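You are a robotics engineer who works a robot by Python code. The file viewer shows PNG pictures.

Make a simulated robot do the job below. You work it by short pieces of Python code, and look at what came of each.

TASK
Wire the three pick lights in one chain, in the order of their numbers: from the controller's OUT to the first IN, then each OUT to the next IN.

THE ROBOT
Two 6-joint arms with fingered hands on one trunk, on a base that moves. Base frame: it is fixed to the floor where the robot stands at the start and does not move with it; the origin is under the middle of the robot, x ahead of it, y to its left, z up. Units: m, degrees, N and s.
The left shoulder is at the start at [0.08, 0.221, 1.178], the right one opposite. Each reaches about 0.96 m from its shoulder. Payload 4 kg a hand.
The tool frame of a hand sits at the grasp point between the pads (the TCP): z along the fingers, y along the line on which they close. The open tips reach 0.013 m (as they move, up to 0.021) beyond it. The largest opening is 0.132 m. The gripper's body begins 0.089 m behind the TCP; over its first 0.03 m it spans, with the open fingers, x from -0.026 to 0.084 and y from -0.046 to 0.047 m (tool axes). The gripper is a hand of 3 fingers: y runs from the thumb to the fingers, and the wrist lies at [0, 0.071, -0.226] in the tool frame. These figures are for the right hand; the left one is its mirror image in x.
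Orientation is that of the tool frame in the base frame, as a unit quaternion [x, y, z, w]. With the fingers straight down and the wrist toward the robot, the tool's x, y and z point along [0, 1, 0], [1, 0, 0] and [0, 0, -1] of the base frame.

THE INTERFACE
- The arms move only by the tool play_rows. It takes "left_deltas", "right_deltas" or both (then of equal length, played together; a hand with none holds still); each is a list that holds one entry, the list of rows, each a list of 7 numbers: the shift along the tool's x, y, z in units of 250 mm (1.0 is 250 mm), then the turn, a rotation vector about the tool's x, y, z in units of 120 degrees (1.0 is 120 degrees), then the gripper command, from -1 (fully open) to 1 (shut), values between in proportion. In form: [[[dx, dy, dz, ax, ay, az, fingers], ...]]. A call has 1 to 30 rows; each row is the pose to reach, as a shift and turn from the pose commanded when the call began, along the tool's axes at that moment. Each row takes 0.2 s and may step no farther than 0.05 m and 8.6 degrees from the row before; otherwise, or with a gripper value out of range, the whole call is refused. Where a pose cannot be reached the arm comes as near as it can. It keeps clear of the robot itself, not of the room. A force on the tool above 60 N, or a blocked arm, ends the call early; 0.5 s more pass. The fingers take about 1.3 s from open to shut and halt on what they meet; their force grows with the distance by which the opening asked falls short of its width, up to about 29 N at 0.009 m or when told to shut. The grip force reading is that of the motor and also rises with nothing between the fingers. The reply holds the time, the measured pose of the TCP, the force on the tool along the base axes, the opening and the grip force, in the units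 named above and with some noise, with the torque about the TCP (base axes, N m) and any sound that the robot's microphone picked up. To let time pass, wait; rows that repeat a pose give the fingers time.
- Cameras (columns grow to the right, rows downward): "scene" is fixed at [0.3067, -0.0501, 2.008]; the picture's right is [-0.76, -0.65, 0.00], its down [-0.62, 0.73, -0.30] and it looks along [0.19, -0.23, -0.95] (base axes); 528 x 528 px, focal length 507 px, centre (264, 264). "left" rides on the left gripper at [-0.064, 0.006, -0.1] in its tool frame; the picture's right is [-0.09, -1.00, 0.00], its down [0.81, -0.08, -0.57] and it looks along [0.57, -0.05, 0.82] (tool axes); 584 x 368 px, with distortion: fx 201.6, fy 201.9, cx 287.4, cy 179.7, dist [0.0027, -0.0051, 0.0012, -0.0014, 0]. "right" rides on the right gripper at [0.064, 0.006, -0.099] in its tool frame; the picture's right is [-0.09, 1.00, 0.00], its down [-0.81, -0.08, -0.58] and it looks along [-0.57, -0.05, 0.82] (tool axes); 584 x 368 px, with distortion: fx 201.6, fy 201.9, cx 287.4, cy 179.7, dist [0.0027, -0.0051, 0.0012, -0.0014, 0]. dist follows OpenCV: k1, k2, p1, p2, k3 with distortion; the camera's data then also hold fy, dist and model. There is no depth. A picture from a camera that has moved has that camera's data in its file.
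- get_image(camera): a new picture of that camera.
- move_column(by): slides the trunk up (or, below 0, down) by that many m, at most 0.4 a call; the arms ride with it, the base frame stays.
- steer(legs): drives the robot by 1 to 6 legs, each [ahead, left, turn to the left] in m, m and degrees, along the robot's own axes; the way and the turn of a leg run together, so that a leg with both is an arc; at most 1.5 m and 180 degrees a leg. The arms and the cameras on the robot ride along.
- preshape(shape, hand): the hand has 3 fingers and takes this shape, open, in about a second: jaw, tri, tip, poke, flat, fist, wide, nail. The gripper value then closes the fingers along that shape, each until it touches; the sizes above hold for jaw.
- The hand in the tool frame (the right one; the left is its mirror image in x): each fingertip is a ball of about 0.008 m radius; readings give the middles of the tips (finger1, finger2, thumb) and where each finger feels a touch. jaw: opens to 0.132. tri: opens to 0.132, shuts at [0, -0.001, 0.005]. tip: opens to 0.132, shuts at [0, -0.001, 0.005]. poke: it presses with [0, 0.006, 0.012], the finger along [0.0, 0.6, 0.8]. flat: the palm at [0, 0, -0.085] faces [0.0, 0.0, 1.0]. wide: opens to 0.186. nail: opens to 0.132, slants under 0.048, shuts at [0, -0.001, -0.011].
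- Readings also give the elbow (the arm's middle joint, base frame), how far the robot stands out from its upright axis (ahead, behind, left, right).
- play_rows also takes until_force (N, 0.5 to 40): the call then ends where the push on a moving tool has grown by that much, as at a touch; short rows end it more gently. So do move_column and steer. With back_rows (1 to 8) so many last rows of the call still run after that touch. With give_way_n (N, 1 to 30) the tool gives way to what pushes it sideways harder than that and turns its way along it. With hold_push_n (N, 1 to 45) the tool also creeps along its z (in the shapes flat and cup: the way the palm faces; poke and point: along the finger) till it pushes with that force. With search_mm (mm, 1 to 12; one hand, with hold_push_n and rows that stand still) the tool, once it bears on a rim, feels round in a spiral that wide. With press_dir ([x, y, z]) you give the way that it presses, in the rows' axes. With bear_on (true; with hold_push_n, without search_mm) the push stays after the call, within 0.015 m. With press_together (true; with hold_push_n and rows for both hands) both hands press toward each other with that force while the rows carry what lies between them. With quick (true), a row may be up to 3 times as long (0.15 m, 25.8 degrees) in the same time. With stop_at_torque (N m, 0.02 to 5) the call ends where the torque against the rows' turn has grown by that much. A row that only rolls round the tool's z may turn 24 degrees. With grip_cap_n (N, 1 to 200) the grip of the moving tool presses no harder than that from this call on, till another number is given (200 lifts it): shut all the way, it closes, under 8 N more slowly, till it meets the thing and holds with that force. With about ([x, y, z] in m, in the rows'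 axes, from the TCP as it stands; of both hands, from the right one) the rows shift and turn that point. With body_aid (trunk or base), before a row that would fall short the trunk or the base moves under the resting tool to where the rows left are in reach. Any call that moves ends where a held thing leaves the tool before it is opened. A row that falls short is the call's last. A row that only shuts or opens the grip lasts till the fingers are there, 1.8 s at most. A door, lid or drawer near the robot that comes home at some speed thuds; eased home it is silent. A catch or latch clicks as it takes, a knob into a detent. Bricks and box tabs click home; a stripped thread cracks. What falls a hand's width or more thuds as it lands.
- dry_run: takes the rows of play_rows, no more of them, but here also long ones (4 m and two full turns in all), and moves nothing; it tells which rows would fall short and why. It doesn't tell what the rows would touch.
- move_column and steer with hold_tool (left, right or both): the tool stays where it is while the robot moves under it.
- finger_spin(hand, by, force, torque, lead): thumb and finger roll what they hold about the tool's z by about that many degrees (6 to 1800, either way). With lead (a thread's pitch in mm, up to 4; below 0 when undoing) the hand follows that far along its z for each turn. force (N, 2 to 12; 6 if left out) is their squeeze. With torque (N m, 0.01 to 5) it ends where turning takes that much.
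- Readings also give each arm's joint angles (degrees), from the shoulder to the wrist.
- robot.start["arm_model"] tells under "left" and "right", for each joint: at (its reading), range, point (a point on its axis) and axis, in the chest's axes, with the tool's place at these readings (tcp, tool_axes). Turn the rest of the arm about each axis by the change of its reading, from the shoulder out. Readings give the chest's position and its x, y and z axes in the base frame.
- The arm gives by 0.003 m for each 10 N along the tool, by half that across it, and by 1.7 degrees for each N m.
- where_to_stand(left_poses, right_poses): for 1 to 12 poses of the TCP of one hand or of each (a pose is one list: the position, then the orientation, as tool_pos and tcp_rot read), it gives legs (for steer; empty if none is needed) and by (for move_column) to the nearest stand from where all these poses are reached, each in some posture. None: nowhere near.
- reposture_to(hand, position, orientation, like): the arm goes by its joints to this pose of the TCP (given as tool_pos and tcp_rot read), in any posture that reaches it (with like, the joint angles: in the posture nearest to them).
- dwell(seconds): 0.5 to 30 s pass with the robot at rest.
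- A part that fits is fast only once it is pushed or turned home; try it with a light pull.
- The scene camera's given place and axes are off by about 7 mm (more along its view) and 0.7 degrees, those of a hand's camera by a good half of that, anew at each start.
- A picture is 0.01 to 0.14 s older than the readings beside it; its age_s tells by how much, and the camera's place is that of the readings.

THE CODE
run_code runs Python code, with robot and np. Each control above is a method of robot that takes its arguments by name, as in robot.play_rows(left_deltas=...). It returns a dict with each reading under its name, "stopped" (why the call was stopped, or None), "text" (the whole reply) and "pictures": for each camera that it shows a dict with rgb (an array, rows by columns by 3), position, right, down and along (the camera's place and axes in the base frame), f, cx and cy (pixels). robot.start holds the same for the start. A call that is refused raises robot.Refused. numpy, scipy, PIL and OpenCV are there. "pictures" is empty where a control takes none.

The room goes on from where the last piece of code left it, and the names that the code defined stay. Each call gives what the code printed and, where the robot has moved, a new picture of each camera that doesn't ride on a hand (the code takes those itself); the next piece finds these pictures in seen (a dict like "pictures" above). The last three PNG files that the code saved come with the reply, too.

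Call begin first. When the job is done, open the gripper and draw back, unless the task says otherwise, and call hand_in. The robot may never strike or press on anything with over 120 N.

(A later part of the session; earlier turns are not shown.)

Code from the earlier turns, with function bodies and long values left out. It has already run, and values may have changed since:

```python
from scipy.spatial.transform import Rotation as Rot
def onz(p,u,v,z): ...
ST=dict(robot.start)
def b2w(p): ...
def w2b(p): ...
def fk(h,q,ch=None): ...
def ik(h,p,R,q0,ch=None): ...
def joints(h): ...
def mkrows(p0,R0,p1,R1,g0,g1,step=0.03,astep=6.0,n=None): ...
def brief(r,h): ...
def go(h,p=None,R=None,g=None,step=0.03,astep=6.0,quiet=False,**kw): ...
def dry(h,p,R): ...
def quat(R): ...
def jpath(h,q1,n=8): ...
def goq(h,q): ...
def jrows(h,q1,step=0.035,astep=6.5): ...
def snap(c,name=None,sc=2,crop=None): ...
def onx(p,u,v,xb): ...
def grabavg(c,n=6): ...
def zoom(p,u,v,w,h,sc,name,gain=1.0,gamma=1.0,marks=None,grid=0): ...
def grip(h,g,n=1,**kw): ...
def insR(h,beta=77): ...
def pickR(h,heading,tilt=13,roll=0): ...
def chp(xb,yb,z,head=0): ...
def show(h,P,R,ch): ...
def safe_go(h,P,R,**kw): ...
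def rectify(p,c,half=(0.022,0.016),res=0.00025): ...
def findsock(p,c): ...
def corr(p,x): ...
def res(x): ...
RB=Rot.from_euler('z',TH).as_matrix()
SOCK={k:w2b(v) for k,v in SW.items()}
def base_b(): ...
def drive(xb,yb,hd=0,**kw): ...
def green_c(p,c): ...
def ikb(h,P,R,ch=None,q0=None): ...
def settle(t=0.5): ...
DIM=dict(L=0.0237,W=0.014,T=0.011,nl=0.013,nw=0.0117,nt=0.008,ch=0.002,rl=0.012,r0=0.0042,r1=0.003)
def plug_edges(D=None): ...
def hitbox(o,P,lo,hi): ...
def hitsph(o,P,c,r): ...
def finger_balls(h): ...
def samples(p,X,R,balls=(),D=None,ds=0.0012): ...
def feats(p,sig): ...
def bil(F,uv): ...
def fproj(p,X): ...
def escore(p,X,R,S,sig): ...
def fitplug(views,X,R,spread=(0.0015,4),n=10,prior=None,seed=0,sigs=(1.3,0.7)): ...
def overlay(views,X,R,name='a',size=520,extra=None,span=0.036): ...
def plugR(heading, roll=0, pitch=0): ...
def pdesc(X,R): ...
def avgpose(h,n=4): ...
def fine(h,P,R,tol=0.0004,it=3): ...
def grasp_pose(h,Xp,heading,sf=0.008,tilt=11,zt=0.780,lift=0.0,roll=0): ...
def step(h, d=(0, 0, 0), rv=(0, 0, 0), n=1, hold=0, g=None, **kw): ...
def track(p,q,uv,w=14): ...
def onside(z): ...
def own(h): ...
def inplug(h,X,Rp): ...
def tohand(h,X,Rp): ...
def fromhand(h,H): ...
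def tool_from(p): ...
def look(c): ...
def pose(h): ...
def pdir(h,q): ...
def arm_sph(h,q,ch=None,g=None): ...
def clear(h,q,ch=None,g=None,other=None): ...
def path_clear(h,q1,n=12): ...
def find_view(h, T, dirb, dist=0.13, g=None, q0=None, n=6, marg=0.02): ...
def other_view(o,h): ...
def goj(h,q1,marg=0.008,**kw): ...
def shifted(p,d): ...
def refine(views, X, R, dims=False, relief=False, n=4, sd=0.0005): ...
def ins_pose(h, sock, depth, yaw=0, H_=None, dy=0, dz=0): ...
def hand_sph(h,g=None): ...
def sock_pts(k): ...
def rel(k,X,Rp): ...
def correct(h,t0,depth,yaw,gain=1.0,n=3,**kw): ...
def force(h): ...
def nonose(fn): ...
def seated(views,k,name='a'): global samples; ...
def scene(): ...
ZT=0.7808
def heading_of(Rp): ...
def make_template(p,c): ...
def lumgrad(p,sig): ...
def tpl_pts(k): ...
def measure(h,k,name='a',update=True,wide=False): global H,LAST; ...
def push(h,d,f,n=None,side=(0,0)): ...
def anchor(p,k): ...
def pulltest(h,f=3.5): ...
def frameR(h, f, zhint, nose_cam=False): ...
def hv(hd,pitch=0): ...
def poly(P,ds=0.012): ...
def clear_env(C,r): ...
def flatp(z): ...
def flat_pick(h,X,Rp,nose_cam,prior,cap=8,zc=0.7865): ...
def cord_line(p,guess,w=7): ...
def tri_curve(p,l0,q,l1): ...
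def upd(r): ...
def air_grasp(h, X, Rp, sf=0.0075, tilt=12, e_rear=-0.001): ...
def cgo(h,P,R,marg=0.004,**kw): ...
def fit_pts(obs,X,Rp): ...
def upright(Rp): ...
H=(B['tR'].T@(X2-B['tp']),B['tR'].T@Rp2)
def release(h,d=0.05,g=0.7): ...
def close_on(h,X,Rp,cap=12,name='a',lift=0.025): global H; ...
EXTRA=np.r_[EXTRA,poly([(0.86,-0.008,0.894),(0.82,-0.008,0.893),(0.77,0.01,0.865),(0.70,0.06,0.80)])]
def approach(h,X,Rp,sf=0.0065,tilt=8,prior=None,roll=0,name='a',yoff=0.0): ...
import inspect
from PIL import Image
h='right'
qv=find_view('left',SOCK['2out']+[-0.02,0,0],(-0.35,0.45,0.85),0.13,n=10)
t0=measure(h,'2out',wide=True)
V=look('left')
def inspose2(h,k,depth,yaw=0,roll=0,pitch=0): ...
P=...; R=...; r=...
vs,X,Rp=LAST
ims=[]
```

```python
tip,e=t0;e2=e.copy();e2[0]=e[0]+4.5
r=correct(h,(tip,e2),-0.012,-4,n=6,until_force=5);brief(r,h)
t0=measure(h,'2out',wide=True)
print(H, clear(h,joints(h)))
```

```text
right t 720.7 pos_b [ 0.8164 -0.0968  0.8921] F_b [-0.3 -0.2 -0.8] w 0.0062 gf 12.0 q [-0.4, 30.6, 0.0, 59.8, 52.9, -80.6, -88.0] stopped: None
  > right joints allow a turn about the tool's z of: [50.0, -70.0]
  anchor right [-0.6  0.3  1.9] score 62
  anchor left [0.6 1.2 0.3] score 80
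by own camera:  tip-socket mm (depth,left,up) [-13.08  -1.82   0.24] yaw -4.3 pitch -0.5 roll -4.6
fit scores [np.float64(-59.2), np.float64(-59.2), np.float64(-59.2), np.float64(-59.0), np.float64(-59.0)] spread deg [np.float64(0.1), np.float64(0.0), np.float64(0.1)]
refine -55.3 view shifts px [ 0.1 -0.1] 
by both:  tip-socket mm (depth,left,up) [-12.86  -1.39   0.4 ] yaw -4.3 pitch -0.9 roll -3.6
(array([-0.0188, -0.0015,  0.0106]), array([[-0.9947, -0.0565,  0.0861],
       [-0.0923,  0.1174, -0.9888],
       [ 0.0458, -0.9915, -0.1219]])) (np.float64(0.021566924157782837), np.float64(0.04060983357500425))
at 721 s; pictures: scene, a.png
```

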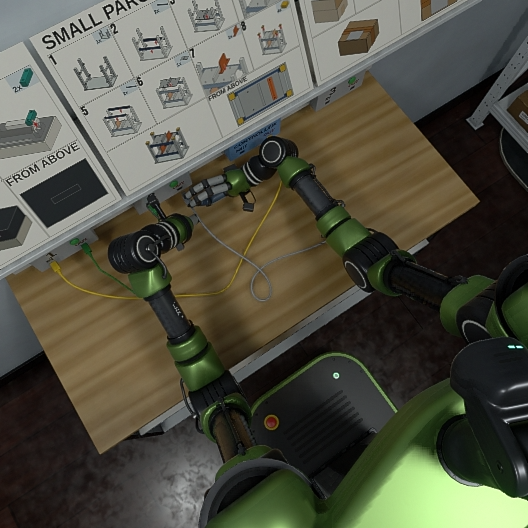

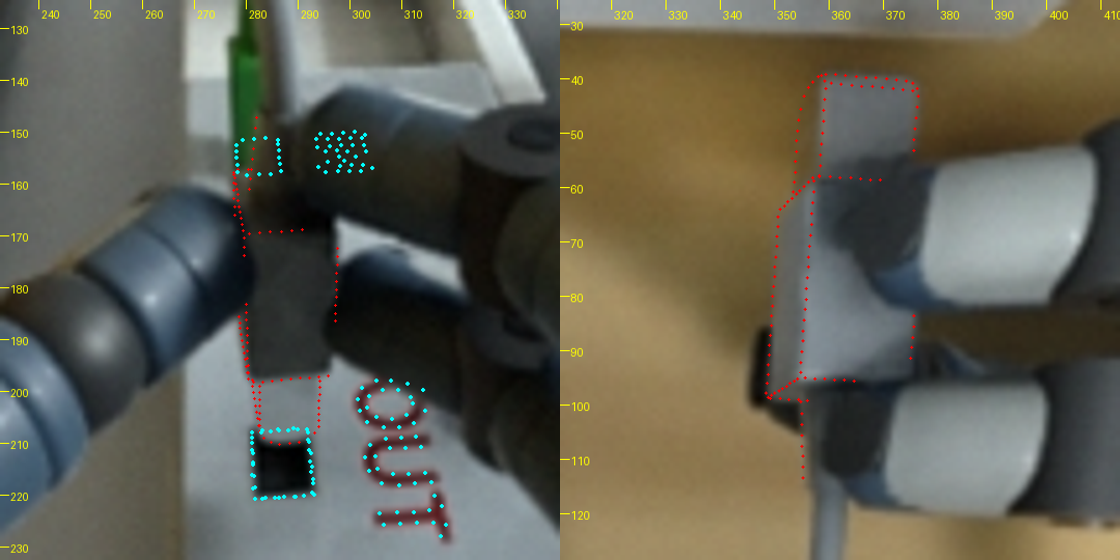

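```python
tip,e=t0;e2=e.copy();e2[0]=0.0;e2[1]=0
r=correct(h,(tip,e2),-0.004,-4,n=4,until_force=4);brief(r,h)
t0=measure(h,'2out')
print(clear(h,joints(h)))
```

```text
right t 722.5 pos_b [ 0.8259 -0.0948  0.8916] F_b [0.1 0.4 0. ] w 0.0062 gf 11.5 q [-0.5, 32.7, 0.0, 56.1, 53.2, -79.6, -89.3] stopped: None
  > right joints allow a turn about the tool's z of: [40.0, -70.0]
  anchor right [-0.4  0.3  1.3] score 46
  anchor left [0.5 1.2 0.4] score 78
by own camera:  tip-socket mm (depth,left,up) [-3.27  0.26 -0.88] yaw -4.2 pitch -1.0 roll -3.6
fit scores [np.float64(-56.6), np.float64(-56.5), np.float64(-56.5)] spread deg [np.float64(0.1), np.float64(0.1)]
refine -52.7 view shifts px [ 0.1 -0.1] 
by both:  tip-socket mm (depth,left,up) [-3.08  0.44 -0.79] yaw -3.9 pitch -0.6 roll -3.6
(np.float64(0.01568803249123641), np.float64(0.04681380433043711))
at 723 s; pictures: scene, a.png
```

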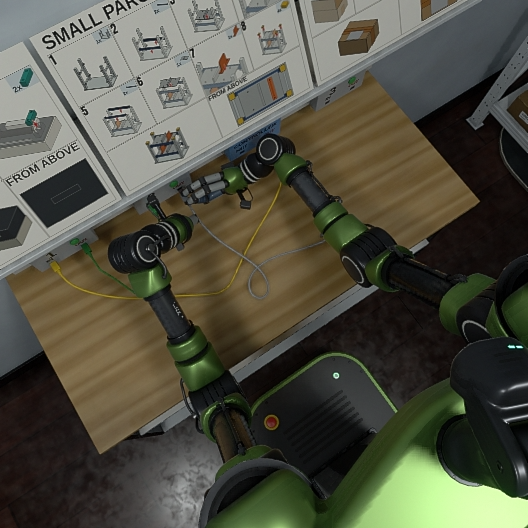

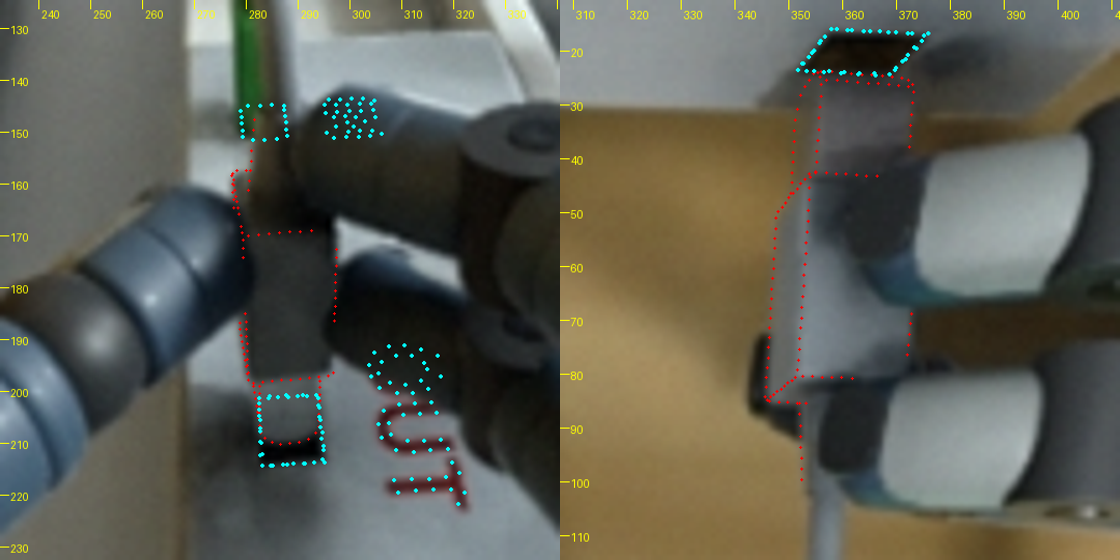

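```python
step(h,(0.0005,-0.0004,0.0007));settle()
r=push(h,0.009,3.5)
t0=measure(h,'2out',update=False);print(force(h))
```

```text
right t 725.9 pos_b [ 0.8315 -0.0952  0.8922] F_b [-2.1  0.1  1.2] w 0.006 gf 12.0 q [-0.5, 33.9, 0.0, 54.1, 53.3, -79.3, -89.9] stopped: stopped in row 8 (right hand): the force on the tool changed by as much as was asked; the commanded pose now lies on the row's line, as far along as the tool got
  > right joints allow a turn about the tool's z of: [30.0, -70.0] | stopped in row 8 (right hand): the force on the tool changed by as much as was asked; the commanded pose now lies on the row's line, as far along as the tool got
  moved [5.8 0.1 0.8] touch [[0.0117, 0.005, 0.0067], [-0.0108, 0.0065, 0.0055], [0.0002, -0.0042, 0.0039]]
  anchor right [-0.2  0.3  1.2] score 36
  anchor left [0.5 1.3 0.4] score 62
by own camera:  tip-socket mm (depth,left,up) [ 2.7   0.77 -0.19] yaw -4.0 pitch -0.5 roll -3.5
fit scores [np.float64(-55.8), np.float64(-55.5), np.float64(-55.1)] spread deg [np.float64(0.2), np.float64(0.2)]
refine -51.4 view shifts px [-0.  0.] 
by both:  tip-socket mm (depth,left,up) [ 1.48 -0.28  0.23] yaw -5.0 pitch -0.3 roll -4.6
[-2.4 -0.4 -0.2]
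at 727 s; pictures: scene, a.png
```

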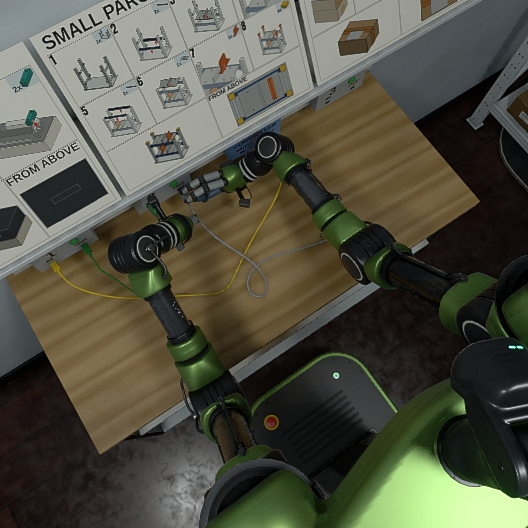

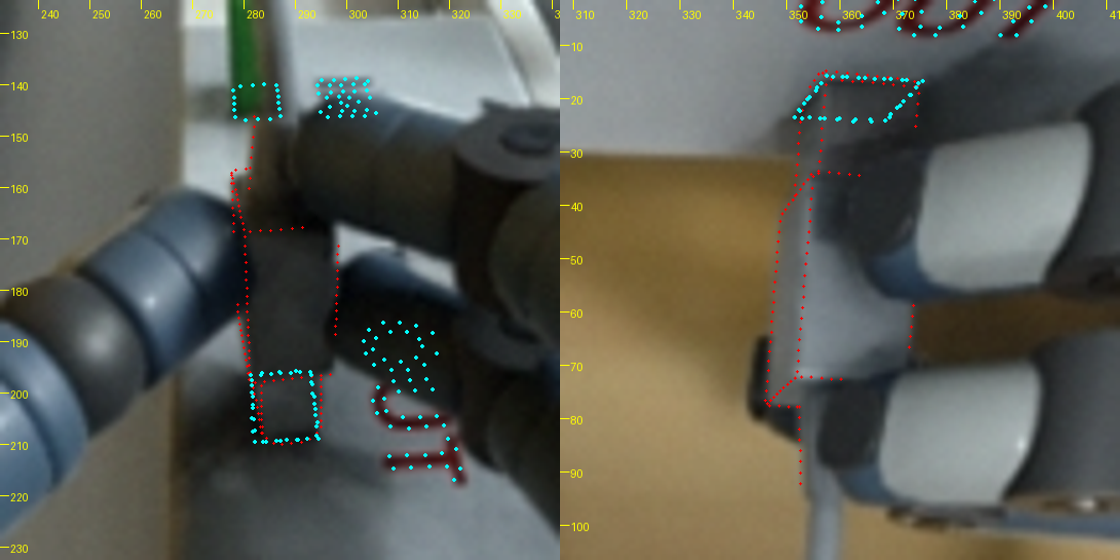

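```python
about=[float(x) for x in H[0]+H[1][:,0]*DIM['nl']]
r=step(h,(0,0,0),(2.5,0,1.5),n=4,about=about,until_force=5);brief(r,h)
C,rr=arm_sph(h,joints(h));print('wrist',C[24].round(3),clear(h,joints(h)))
r=push(h,0.006,4)
t0=measure(h,'2out',update=False);print(force(h))
```

```text
right t 728.1 pos_b [ 0.8326 -0.0968  0.8918] F_b [-0.8  0.1  0.2] w 0.006 gf 12.3 q [0.0, 36.1, 0.0, 48.5, 56.5, -79.4, -94.2] stopped: None
  > right joints allow a turn about the tool's z of: [30.0, -70.0]
wrist [ 0.805 -0.327  0.942] (np.float64(0.0037938488757804003), np.float64(0.05156622873378612))
right t 729.5 pos_b [ 0.832  -0.0956  0.8918] F_b [-2.4 -1.4  0.7] w 0.006 gf 12.1 q [-0.1, 36.5, 0.0, 47.6, 56.6, -79.1, -94.5] stopped: stopped in row 4 (right hand): the force on the tool changed by as much as was asked; the commanded pose now lies on the row's line, as far along as the tool got
  > right joints allow a turn about the tool's z of: [20.0, -70.0] | stopped in row 4 (right hand): the force on the tool changed by as much as was asked; the commanded pose now lies on the row's line, as far along as the tool got
  moved [-0.5  1.3 -0. ] touch [[0.0108, 0.0057, 0.0072], [-0.0113, 0.0072, 0.0048], [0.0003, -0.0042, 0.0041]]
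  anchor right [0.7 0.2 1.2] score 27
  anchor left [0.6 1.3 0.5] score 65
by own camera:  tip-socket mm (depth,left,up) [ 4.06  0.97 -0.32] yaw -2.1 pitch -0.8 roll -0.9
fit scores [np.float64(-52.1), np.float64(-51.8), np.float64(-47.4)] spread deg [np.float64(1.4), np.float64(2.0)]
refine -48.9 view shifts px [-0. -0.] 
by both:  tip-socket mm (depth,left,up) [ 2.32 -1.23  0.06] yaw -6.0 pitch -1.2 roll -0.3
[-1.8 -0.7  0.7]
at 731 s; pictures: scene, a.png
```

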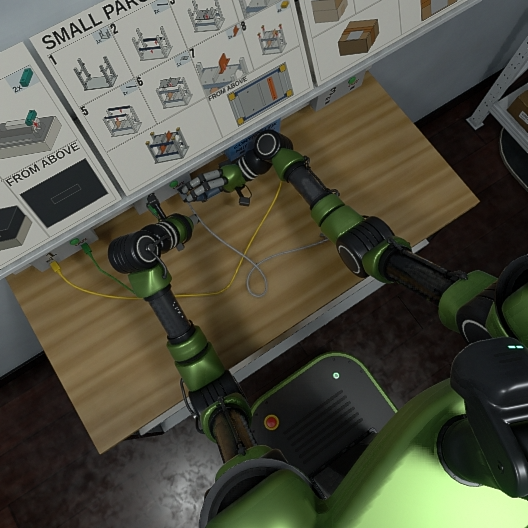

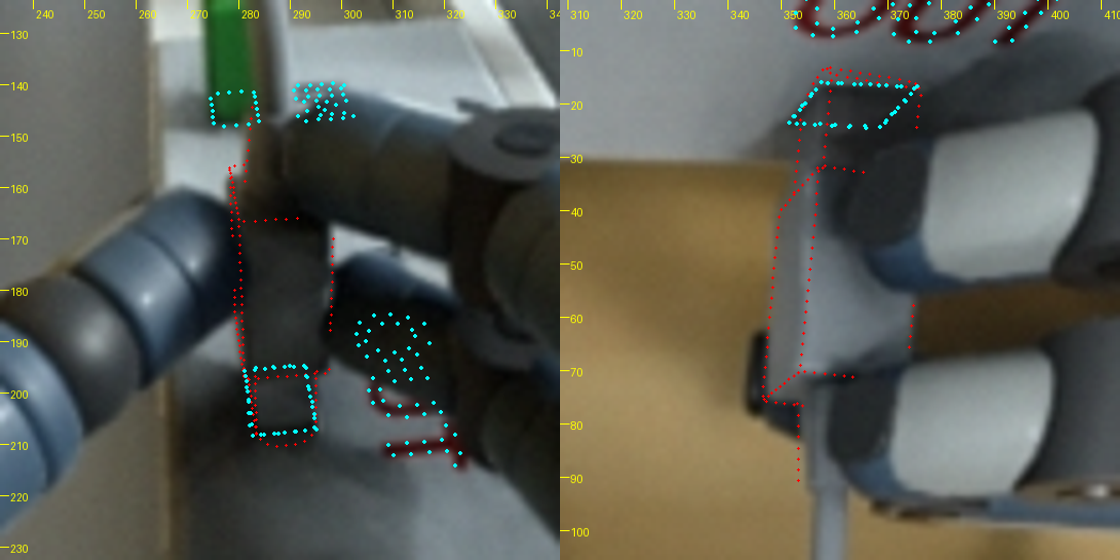

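```python
grip(h,1.0,n=2,grip_cap_n=9)
r=step(h,(0.002,-0.003,0),(0,0,-2),n=6,until_force=5);brief(r,h)
t0=measure(h,'2out',update=True);print(force(h))
C,rr=arm_sph(h,joints(h));print('wrist',C[24].round(3),clear(h,joints(h)))
```

```text
right g 1.0 w 0.0061 gf 9.3 tips [[0.0107, 0.0111, 0.0047], [-0.012, 0.0131, 0.0062], [-0.0001, -0.012, 0.0031]] F [-1.7 -1.6  0.6] None ['right_touch: [[0.0106, 0.0052, 0.0069], [-0.0113, 0.0072, 0.005], [-0.0005, -0.004, 0.0033]]']
right t 732.7 pos_b [ 0.8332 -0.0982  0.891 ] F_b [-2.9  2.1  0.1] w 0.0067 gf 9.0 q [0.1, 35.1, 0.0, 50.1, 56.4, -78.4, -92.6] stopped: None
  > right joints allow a turn about the tool's z of: [30.0, -70.0]
  anchor right [0.1 0.8 1.8] score 19
  anchor left [0.6 1.3 0.6] score 61
by own camera:  tip-socket mm (depth,left,up) [ 5.03 -2.41 -0.63] yaw -3.8 pitch -0.9 roll -0.9
fit scores [np.float64(-50.8), np.float64(-50.5), np.float64(-50.5)] spread deg [np.float64(0.1), np.float64(0.1)]
refine -46.3 view shifts px [-0.  0.] 
by both:  tip-socket mm (depth,left,up) [3.47 0.72 0.29] yaw 1.9 pitch 0.5 roll -3.3
[-3.7  1.2 -0.7]
wrist [ 0.8   -0.329  0.941] (np.float64(0.004041350920261351), np.float64(0.054908691583802426))
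at 734 s; pictures: scene, a.png
```

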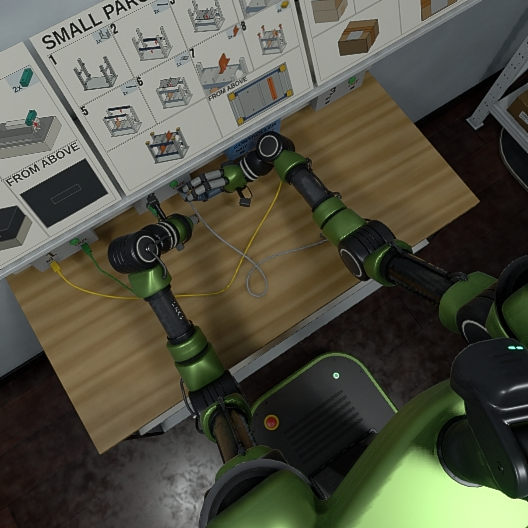

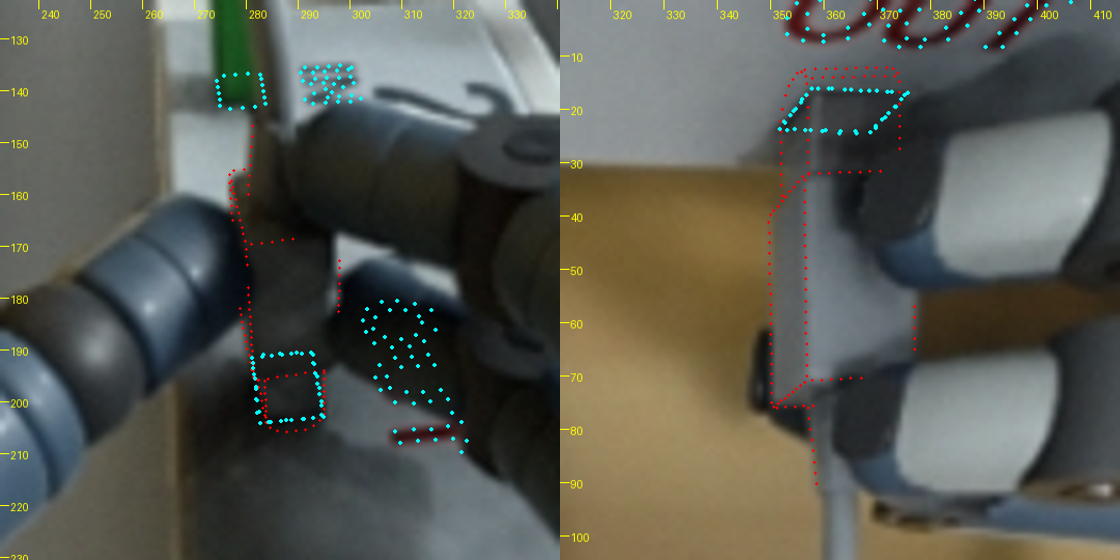

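```python
grip(h,1.0,n=2,grip_cap_n=16)
r=push(h,0.010,11,side=(0.0005,0))
t0=measure(h,'2out',update=False);print(force(h))
C,rr=arm_sph(h,joints(h));print('wrist',C[24].round(3),clear(h,joints(h)))
```

```text
right g 1.0 w 0.0069 gf 15.4 tips [[0.0116, 0.01, 0.0039], [-0.012, 0.0131, 0.0062], [0.0006, -0.0096, 0.0028]] F [-3.7  1.6 -0.4] None ['right_touch: [[0.0107, 0.0053, 0.0064], [-0.0111, 0.0072, 0.0058], [0.0, -0.005, 0.0039]]']
right t 737.8 pos_b [ 0.838  -0.0984  0.8922] F_b [-4.8  0.6  0.5] w 0.007 gf 16.2 q [0.1, 36.5, 0.0, 47.6, 56.6, -77.7, -93.8] stopped: stopped in row 10 (right hand): the force on the tool changed by as much as was asked; the commanded pose now lies on the row's line, as far along as the tool got
  > right joints allow a turn about the tool's z of: [30.0, -70.0] | stopped in row 10 (right hand): the force on the tool changed by as much as was asked; the commanded pose now lies on the row's line, as far along as the tool got
  moved [4.5 0.1 1.2] touch [[0.011, 0.0065, 0.0062], [-0.0109, 0.007, 0.0056], [-0.0001, -0.0041, 0.0045]]
  anchor right [0.1 0.8 1.8] score 15
  anchor left [0.6 1.3 0.6] score 63
by own camera:  tip-socket mm (depth,left,up) [8.07 1.11 1.88] yaw 2.1 pitch 0.6 roll -3.6
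fit scores [np.float64(-45.1), np.float64(-44.9), np.float64(-44.6)] spread deg [np.float64(0.1), np.float64(4.0)]
refine -40.7 view shifts px [-0.  0.] 
by both:  tip-socket mm (depth,left,up) [7.03 0.63 2.53] yaw 0.1 pitch 1.4 roll -1.8
[-5.6  0.3 -0.6]
wrist [ 0.805 -0.33   0.941] (np.float64(0.0022033681485129127), np.float64(0.05865687170270139))
at 739 s; pictures: scene, a.png
```

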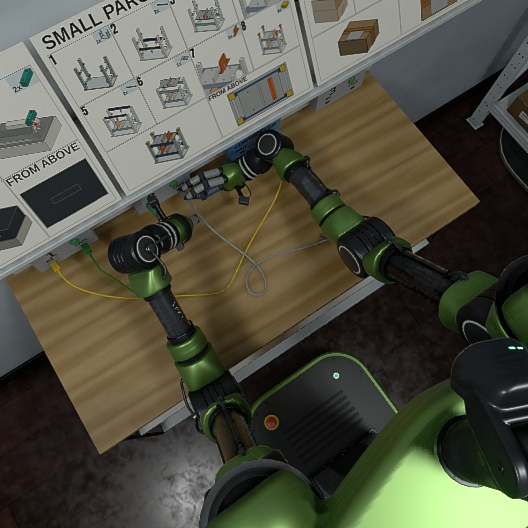

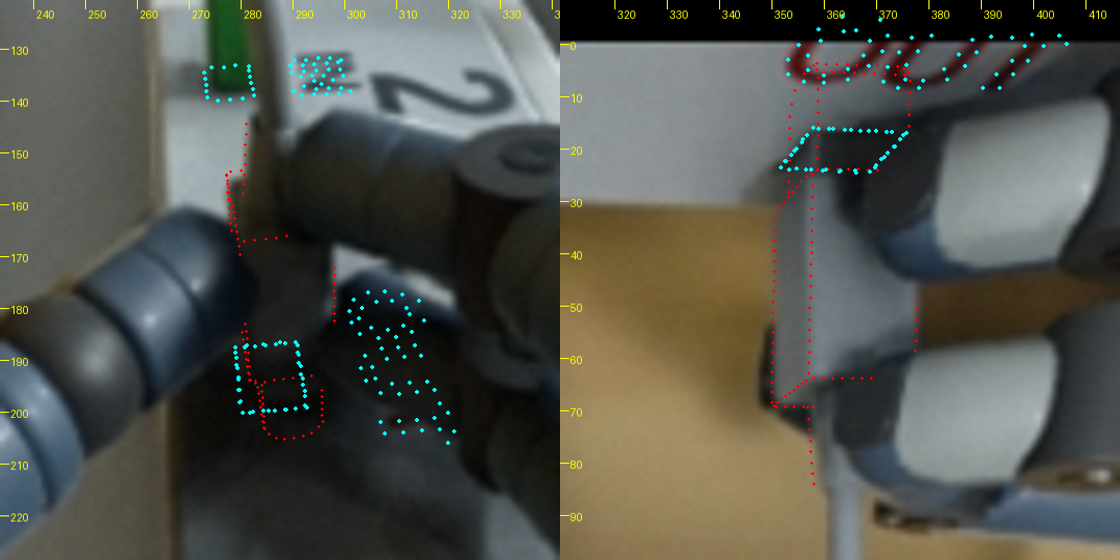

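```python
r=push(h,0.011,13)
t0=measure(h,'2out',update=False);print(force(h))
C,rr=arm_sph(h,joints(h));print('wrist',C[24].round(3),clear(h,joints(h)))
```

```text
right t 741.2 pos_b [ 0.8447 -0.0983  0.8908] F_b [-17.8   0.6   2.7] w 0.0073 gf 15.8 q [0.1, 38.8, 0.0, 43.2, 57.0, -76.9, -95.7] stopped: None
  > right joints allow a turn about the tool's z of: [20.0, -70.0] | heard: snap
  moved [ 6.6 -0.  -1.7] touch [[0.011, 0.0064, 0.0057], [-0.0124, 0.008, 0.0049], [0.0001, -0.0035, 0.0046]]
  anchor right [0.1 0.8 1.8] score 10
  anchor left [-0.4  1.6 -0.2] score 39
by own camera:  tip-socket mm (depth,left,up) [14.66  1.13  0.43] yaw 2.4 pitch 0.8 roll -3.5
fit scores [np.float64(-40.3), np.float64(-40.2), np.float64(-40.1)] spread deg [np.float64(1.3), np.float64(1.2)]
refine -35.8 view shifts px [ 0. -0.] 
by both:  tip-socket mm (depth,left,up) [14.14  1.    1.41] yaw 1.5 pitch 1.3 roll -3.3
[-18.2  -0.3   1.8]
wrist [ 0.811 -0.328  0.94 ] (np.float64(-0.001284639944726931), np.float64(0.06337653989829362))
at 742 s; pictures: scene, a.png
```

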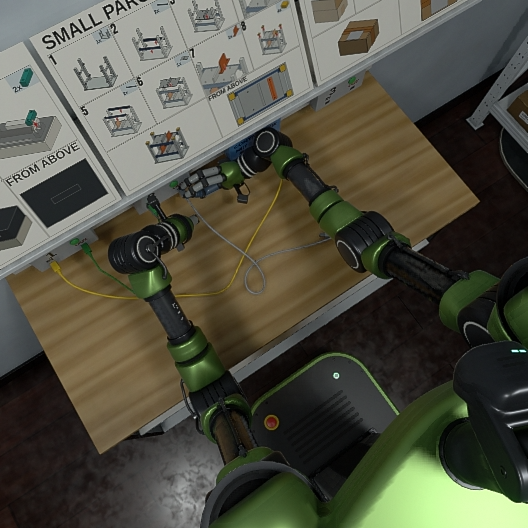

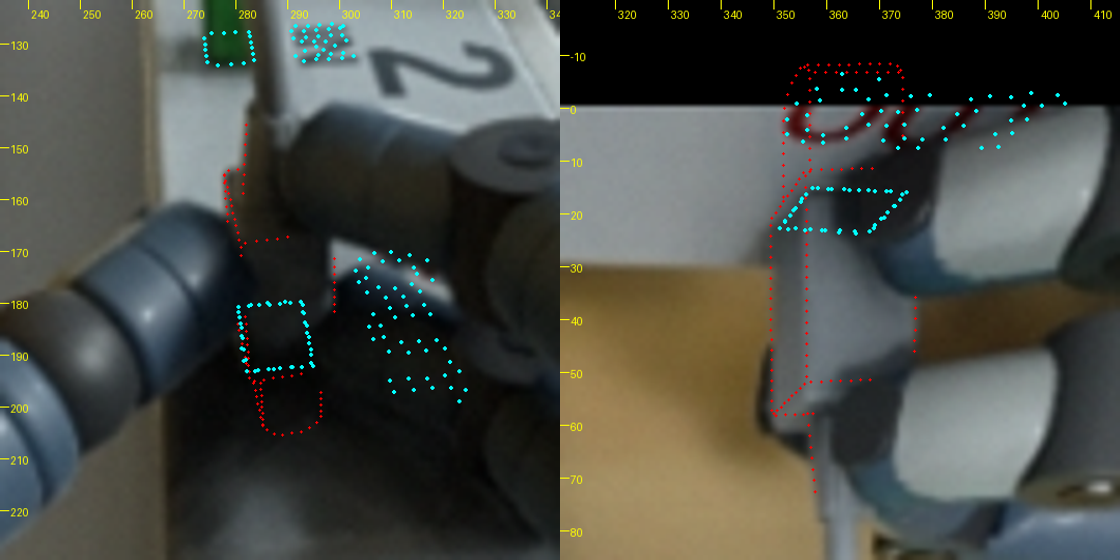

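```python
step(h,(-0.003,0,0),n=3);print(force(h))
pulltest(h,3.0)
grip(h,0.7)
r=step(h,(-0.004,0,0),(-5,0,-2),n=4,until_force=5);brief(r,h)
tp,tR=pose(h);v=w2b(-tR[:,2])*0.028+[-0.008,0,0];print(v)
q,e=ik(h,tp+b2w(v),tR,joints(h));print(clear(h,q))
r=step(h,v,n=6,until_force=6);brief(r,h);settle()
V=anchor(look('left'),'2out');A=anchor(own(h),'2out');seated([V,A],'2out')
```

```text
[-13.7   1.1   2.5]
pull (N, mm): [(-9.4, 0.8), (-7.9, 0.7), (-5.2, 0.5), (-2.9, 0.4), (-0.9, 0.1), (0.9, -0.9), (6.0, -1.2)]
rest [ 2.8  2.5 -0.4]
right g 0.7 w 0.0218 gf 0.1 tips [[0.0119, 0.0181, 0.005], [-0.012, 0.018, 0.0045], [-0.0002, -0.0185, 0.0034]] F [ 0.3  0.1 -0.3] None []
right t 755.0 pos_b [ 0.8375 -0.098   0.8916] F_b [-0.6 -0.6  0.4] w 0.0218 gf 0.0 q [-0.6, 33.0, 0.0, 57.0, 50.3, -78.5, -87.0] stopped: None
  > right joints allow a turn about the tool's z of: [40.0, -70.0]
[-0.0124 -0.0276 -0.0006]
(np.float64(0.01608407694594239), np.float64(0.06576285521479568))
right t 757.4 pos_b [ 0.824  -0.1254  0.8916] F_b [-0.1  0.4  0.5] w 0.0218 gf 0.1 q [2.3, 30.4, 0.0, 61.4, 50.5, -81.8, -87.4] stopped: None
  > right joints allow a turn about the tool's z of: [50.0, -70.0]
  anchor left [-0.7  0.  -0.1] score 55
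  anchor right [ 1.  -0.3  1.7] score 21
fit scores [np.float64(-52.8), np.float64(-52.8), np.float64(-52.8), np.float64(-52.8)] spread deg [np.float64(0.1), np.float64(0.2), np.float64(0.2)]
refine -52.8 view shifts px [0. 0.] 
  tip-socket mm (depth,left,up) [12.16  0.12 -0.4 ] yaw 0.6 pitch -0.4 roll -1.0
at 758 s; pictures: scene, a.png
```

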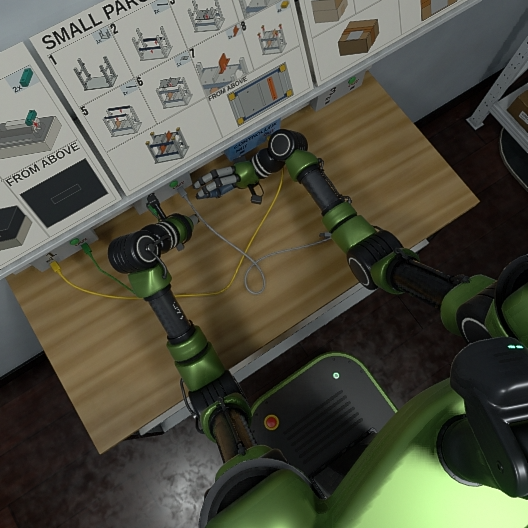

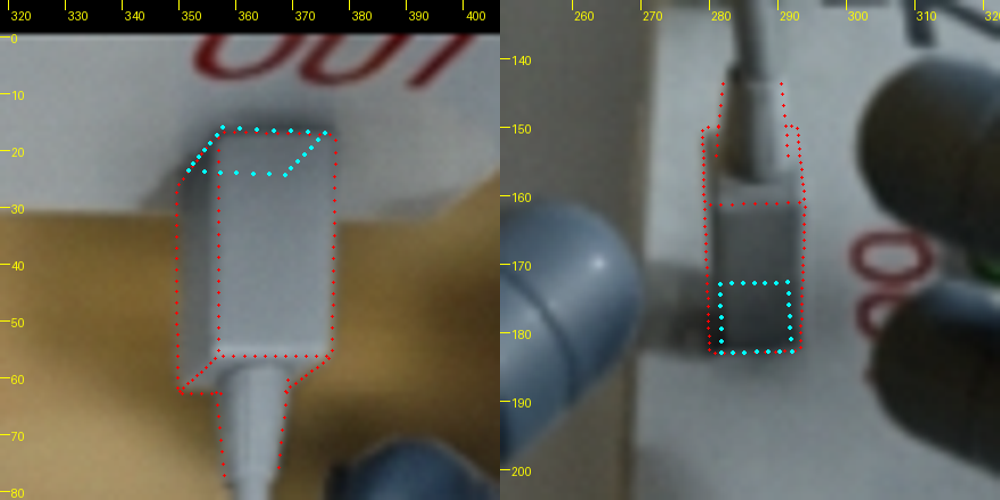

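```python
tp,tR=pose(h)
r=cgo(h,tp+b2w((-0.025,-0.005,0.05)),tR,step=0.012,until_force=6)
tp,tR=pose(h)
r=cgo(h,tp+b2w((-0.08,-0.04,0.03)),tR,step=0.02,until_force=6)
tp,tR=pose('left')
r=cgo('left',tp+b2w((-0.06,0.03,0.06)),tR,step=0.02,until_force=6)
S=scene();Image.fromarray(S['rgb']).resize((1056,1056),Image.LANCZOS).save('s.png')
V=look('left');Image.fromarray(V['rgb']).resize((1168,736),Image.LANCZOS).save('v.png')
```

```text
right t 760.8 pos_b [ 0.7993 -0.1297  0.9414] F_b [0.2 0.3 0.6] w 0.0218 gf 0.1 q [2.8, 25.9, 0.0, 76.9, 49.9, -89.3, -79.2] stopped: None
  > right joints allow a turn about the tool's z of: [60.0, -80.0]
right t 765.0 pos_b [ 0.7208 -0.1691  0.9716] F_b [-0.8  0.5  0.2] w 0.0218 gf 0.0 q [7.8, 15.1, 0.0, 98.0, 51.9, -99.5, -74.2] stopped: None
  > right joints allow a turn about the tool's z of: [30.0, -90.0]
left t 769.0 pos_b [0.7102 0.003  0.9778] F_b [-0.4  1.3 -0.1] w 0.0185 gf 0.1 q [-0.9, 19.0, 0.0, 118.5, -128.5, 108.0, -75.7] stopped: None
  > left joints allow a turn about the tool's z of: [10.0, -70.0]
at 769 s; pictures: scene, s.png, v.png
```

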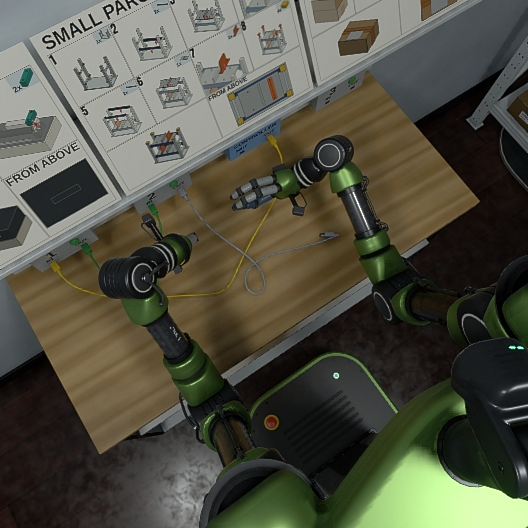

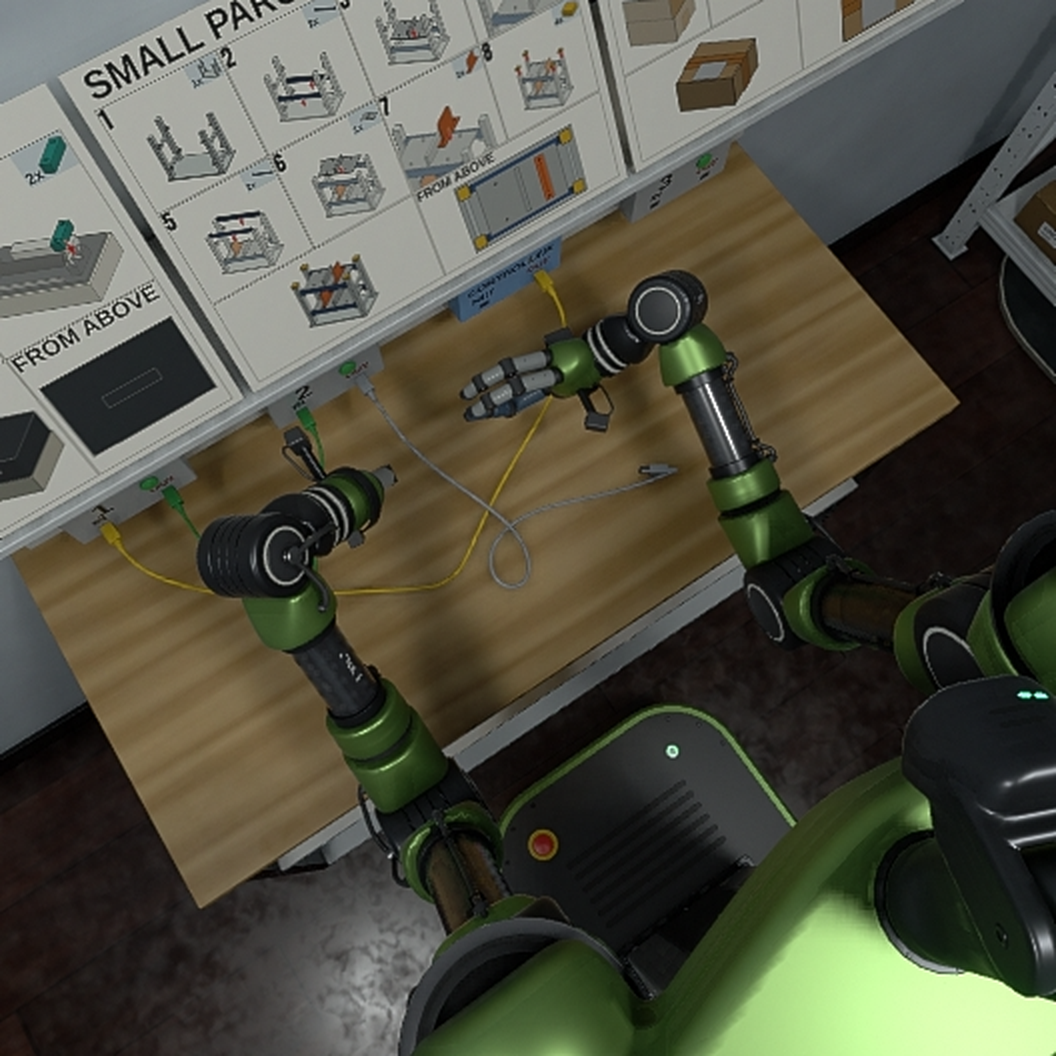

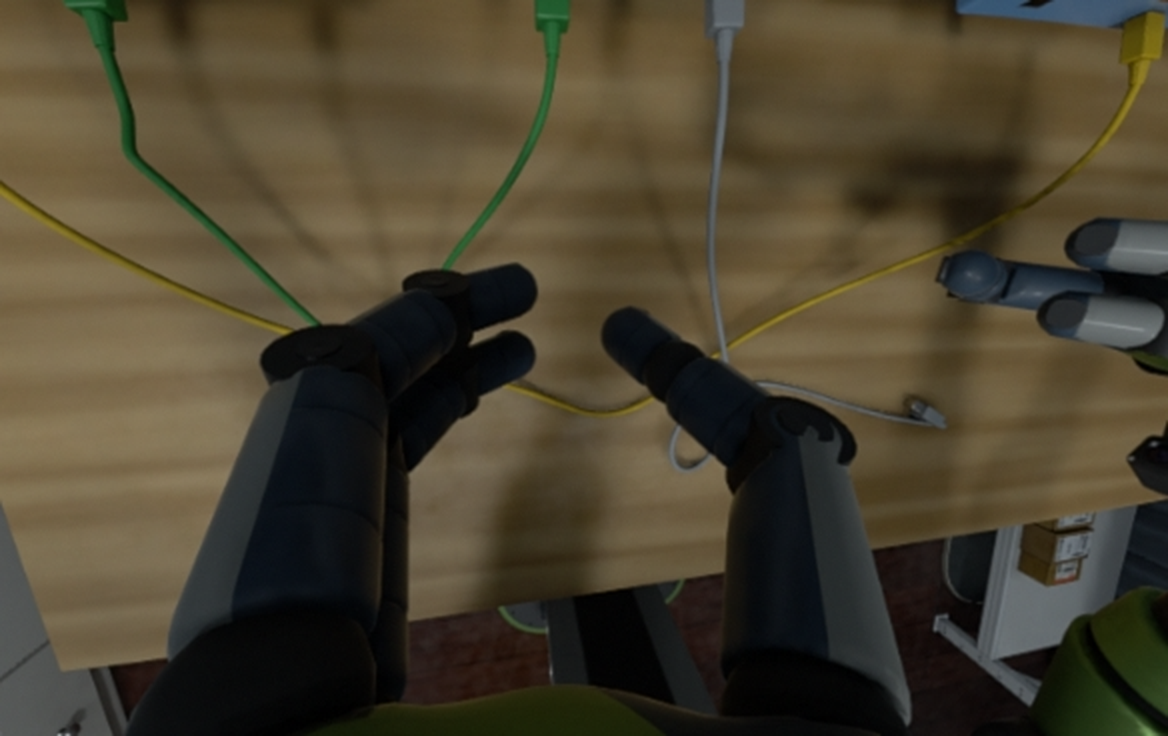

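```python
zoom(S,325,238,60,44,16,'z',gain=1.5,grid=5)
for uv in [(338,235),(320,234.5),(310,244),(258,262),(255,293),(245,252)]:
    print(uv,w2b(onz(S,*uv,0.786)).round(3))
a=w2b(onz(S,245,252,0.786))
EXTRA=np.r_[EXTRA,poly([[0.86,-0.088,0.894],[0.815,-0.088,0.892],[0.76,-0.10,0.86],[0.70,-0.125,0.81],a])]
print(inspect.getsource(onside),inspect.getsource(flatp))
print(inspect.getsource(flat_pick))
```

```text
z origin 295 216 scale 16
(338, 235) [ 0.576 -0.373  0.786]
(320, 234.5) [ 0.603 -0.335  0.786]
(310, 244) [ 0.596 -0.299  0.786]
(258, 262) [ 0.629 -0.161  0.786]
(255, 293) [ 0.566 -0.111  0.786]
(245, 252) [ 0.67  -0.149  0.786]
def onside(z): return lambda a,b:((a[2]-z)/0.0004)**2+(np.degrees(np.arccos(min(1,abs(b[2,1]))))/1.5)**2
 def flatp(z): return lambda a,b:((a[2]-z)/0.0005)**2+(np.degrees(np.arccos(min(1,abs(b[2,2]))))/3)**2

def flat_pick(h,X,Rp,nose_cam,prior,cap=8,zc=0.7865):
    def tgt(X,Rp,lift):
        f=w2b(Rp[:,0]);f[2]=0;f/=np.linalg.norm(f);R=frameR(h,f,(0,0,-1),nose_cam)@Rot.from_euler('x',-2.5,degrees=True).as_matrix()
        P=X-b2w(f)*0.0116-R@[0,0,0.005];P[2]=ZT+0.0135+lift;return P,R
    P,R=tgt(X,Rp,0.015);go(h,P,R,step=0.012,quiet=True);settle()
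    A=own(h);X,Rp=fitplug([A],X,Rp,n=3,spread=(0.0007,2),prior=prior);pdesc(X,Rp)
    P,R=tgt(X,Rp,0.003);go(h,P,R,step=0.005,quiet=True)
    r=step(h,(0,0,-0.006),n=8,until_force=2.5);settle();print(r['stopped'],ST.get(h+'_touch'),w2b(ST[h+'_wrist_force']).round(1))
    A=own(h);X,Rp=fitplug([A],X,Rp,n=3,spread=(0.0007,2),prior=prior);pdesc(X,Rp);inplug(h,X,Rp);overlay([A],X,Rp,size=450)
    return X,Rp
at 769 s; pictures: z.png
```

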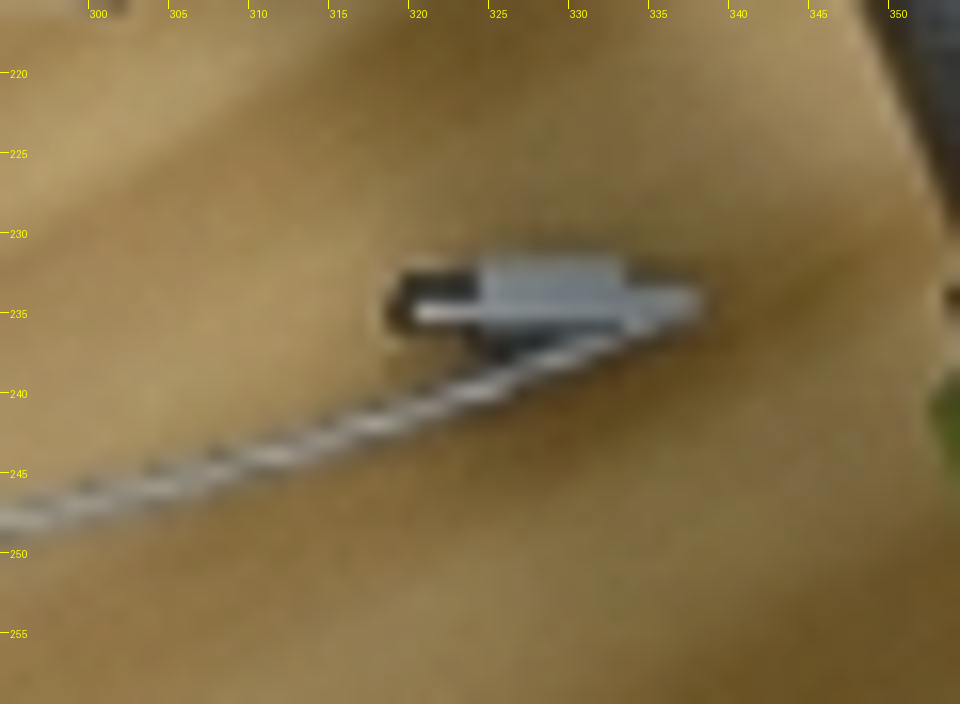

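```python
ql=np.array([30,12,0,112,-128,108,-55.]);print(w2b(fk('left',ql)[0]),path_clear('left',ql))
r=goj('left',ql)
tp,tR=pose(h)
r=cgo(h,tp+b2w((-0.10,0,0.0)),tR,step=0.03)
r=upd(robot.move_column(by=0.12));print(ST['chest position'])
r=drive(0.125,-0.40)
print(w2b(pose('left')[0]),w2b(pose('right')[0]),joints(h))
Xg=onz(S,324.5,234,0.788)
for hd in (55,):
    P,R=grasp_pose(h,Xg,hd,0.0065,7,ZT,lift=0.06)
    for seed in (joints(h),[-30,20,0,70,-25,-60,-140]):
        q,e=ik(h,P,R,seed);print(q.round(0),e,clear(h,q),path_clear(h,q))
```

```text
[0.6225 0.2294 0.8816] [0.018  0.1219]
left t 771.3 pos_b [0.6209 0.2304 0.8828] F_b [ 0.4 -0.8  0.4] w 0.0185 gf 0.1 q [30.1, 11.5, 0.0, 113.1, -127.8, 108.4, -54.5] stopped: None
  > left joints allow a turn about the tool's z of: [10.0, -60.0]
right t 773.3 pos_b [ 0.6178 -0.1705  0.972 ] F_b [ 0.7  0.2 -0.2] w 0.0218 gf 0.1 q [10.0, 0.6, 0.0, 116.6, 53.1, -103.6, -72.0] stopped: None
  > right joints allow a turn about the tool's z of: [20.0, -90.0]
[0.0946, -0.1505, 1.4123]
base (array([ 0.1266, -0.408 ]), 1.6499999999999986) None stands out [0.562, 0.29, 0.49, 0.342] chest z 1.4117
[ 0.6156 -0.0585  1.0031] [ 0.6144 -0.4601  1.0921] [  10.     0.7    0.   116.7   53.2 -103.7  -71.9]
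[ -42.    5.    0.   97.  -38.  -87. -102.] 9.012119304768055e-12 (np.float64(0.058799738253235374), np.float64(0.1836738061618497)) [0.0588 0.1837]
[ -42.    5.    0.   97.  -38.  -87. -102.] 5.339583632878288e-10 (np.float64(0.05879973801605743), np.float64(0.18367380641280723)) [0.0588 0.1837]
at 778 s; pictures: scene
```

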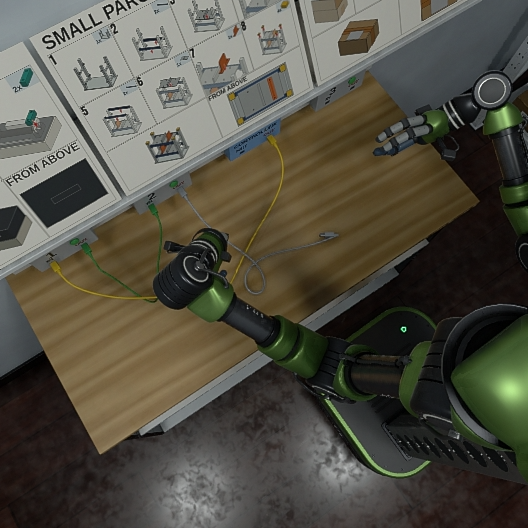

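```python
r=goj(h,q)
P,R=grasp_pose(h,Xg,55,0.0065,7,ZT,lift=0.035)
r=cgo(h,P,R,step=0.012);settle()
A=own(h)
uv=fproj(A,np.array([Xg]))[0];print(uv)
zoom(A,uv[0],uv[1]-10,110,110,8,'z',gain=1.5,grid=10)
Image.fromarray(A['rgb']).resize((1168,736),Image.LANCZOS).save('v.png')
```

```text
right t 781.6 pos_b [ 0.5863 -0.3585  0.8555] F_b [-0.4  0.1 -0.2] w 0.0217 gf 0.1 q [-42.5, 5.1, 0.0, 97.8, -38.0, -87.4, -102.3] stopped: None
  > right joints allow a turn about the tool's z of: [40.0, -60.0]
right t 782.7 pos_b [ 0.5866 -0.3601  0.8292] F_b [-0.6  0.1  0. ] w 0.0217 gf 0.1 q [-42.2, 4.6, 0.0, 94.1, -38.1, -84.0, -99.9] stopped: None
  > right joints allow a turn about the tool's z of: [50.0, -60.0]
[288.4874 159.6567]
z origin 233 95 scale 8
at 783 s; pictures: scene, z.png, v.png
```

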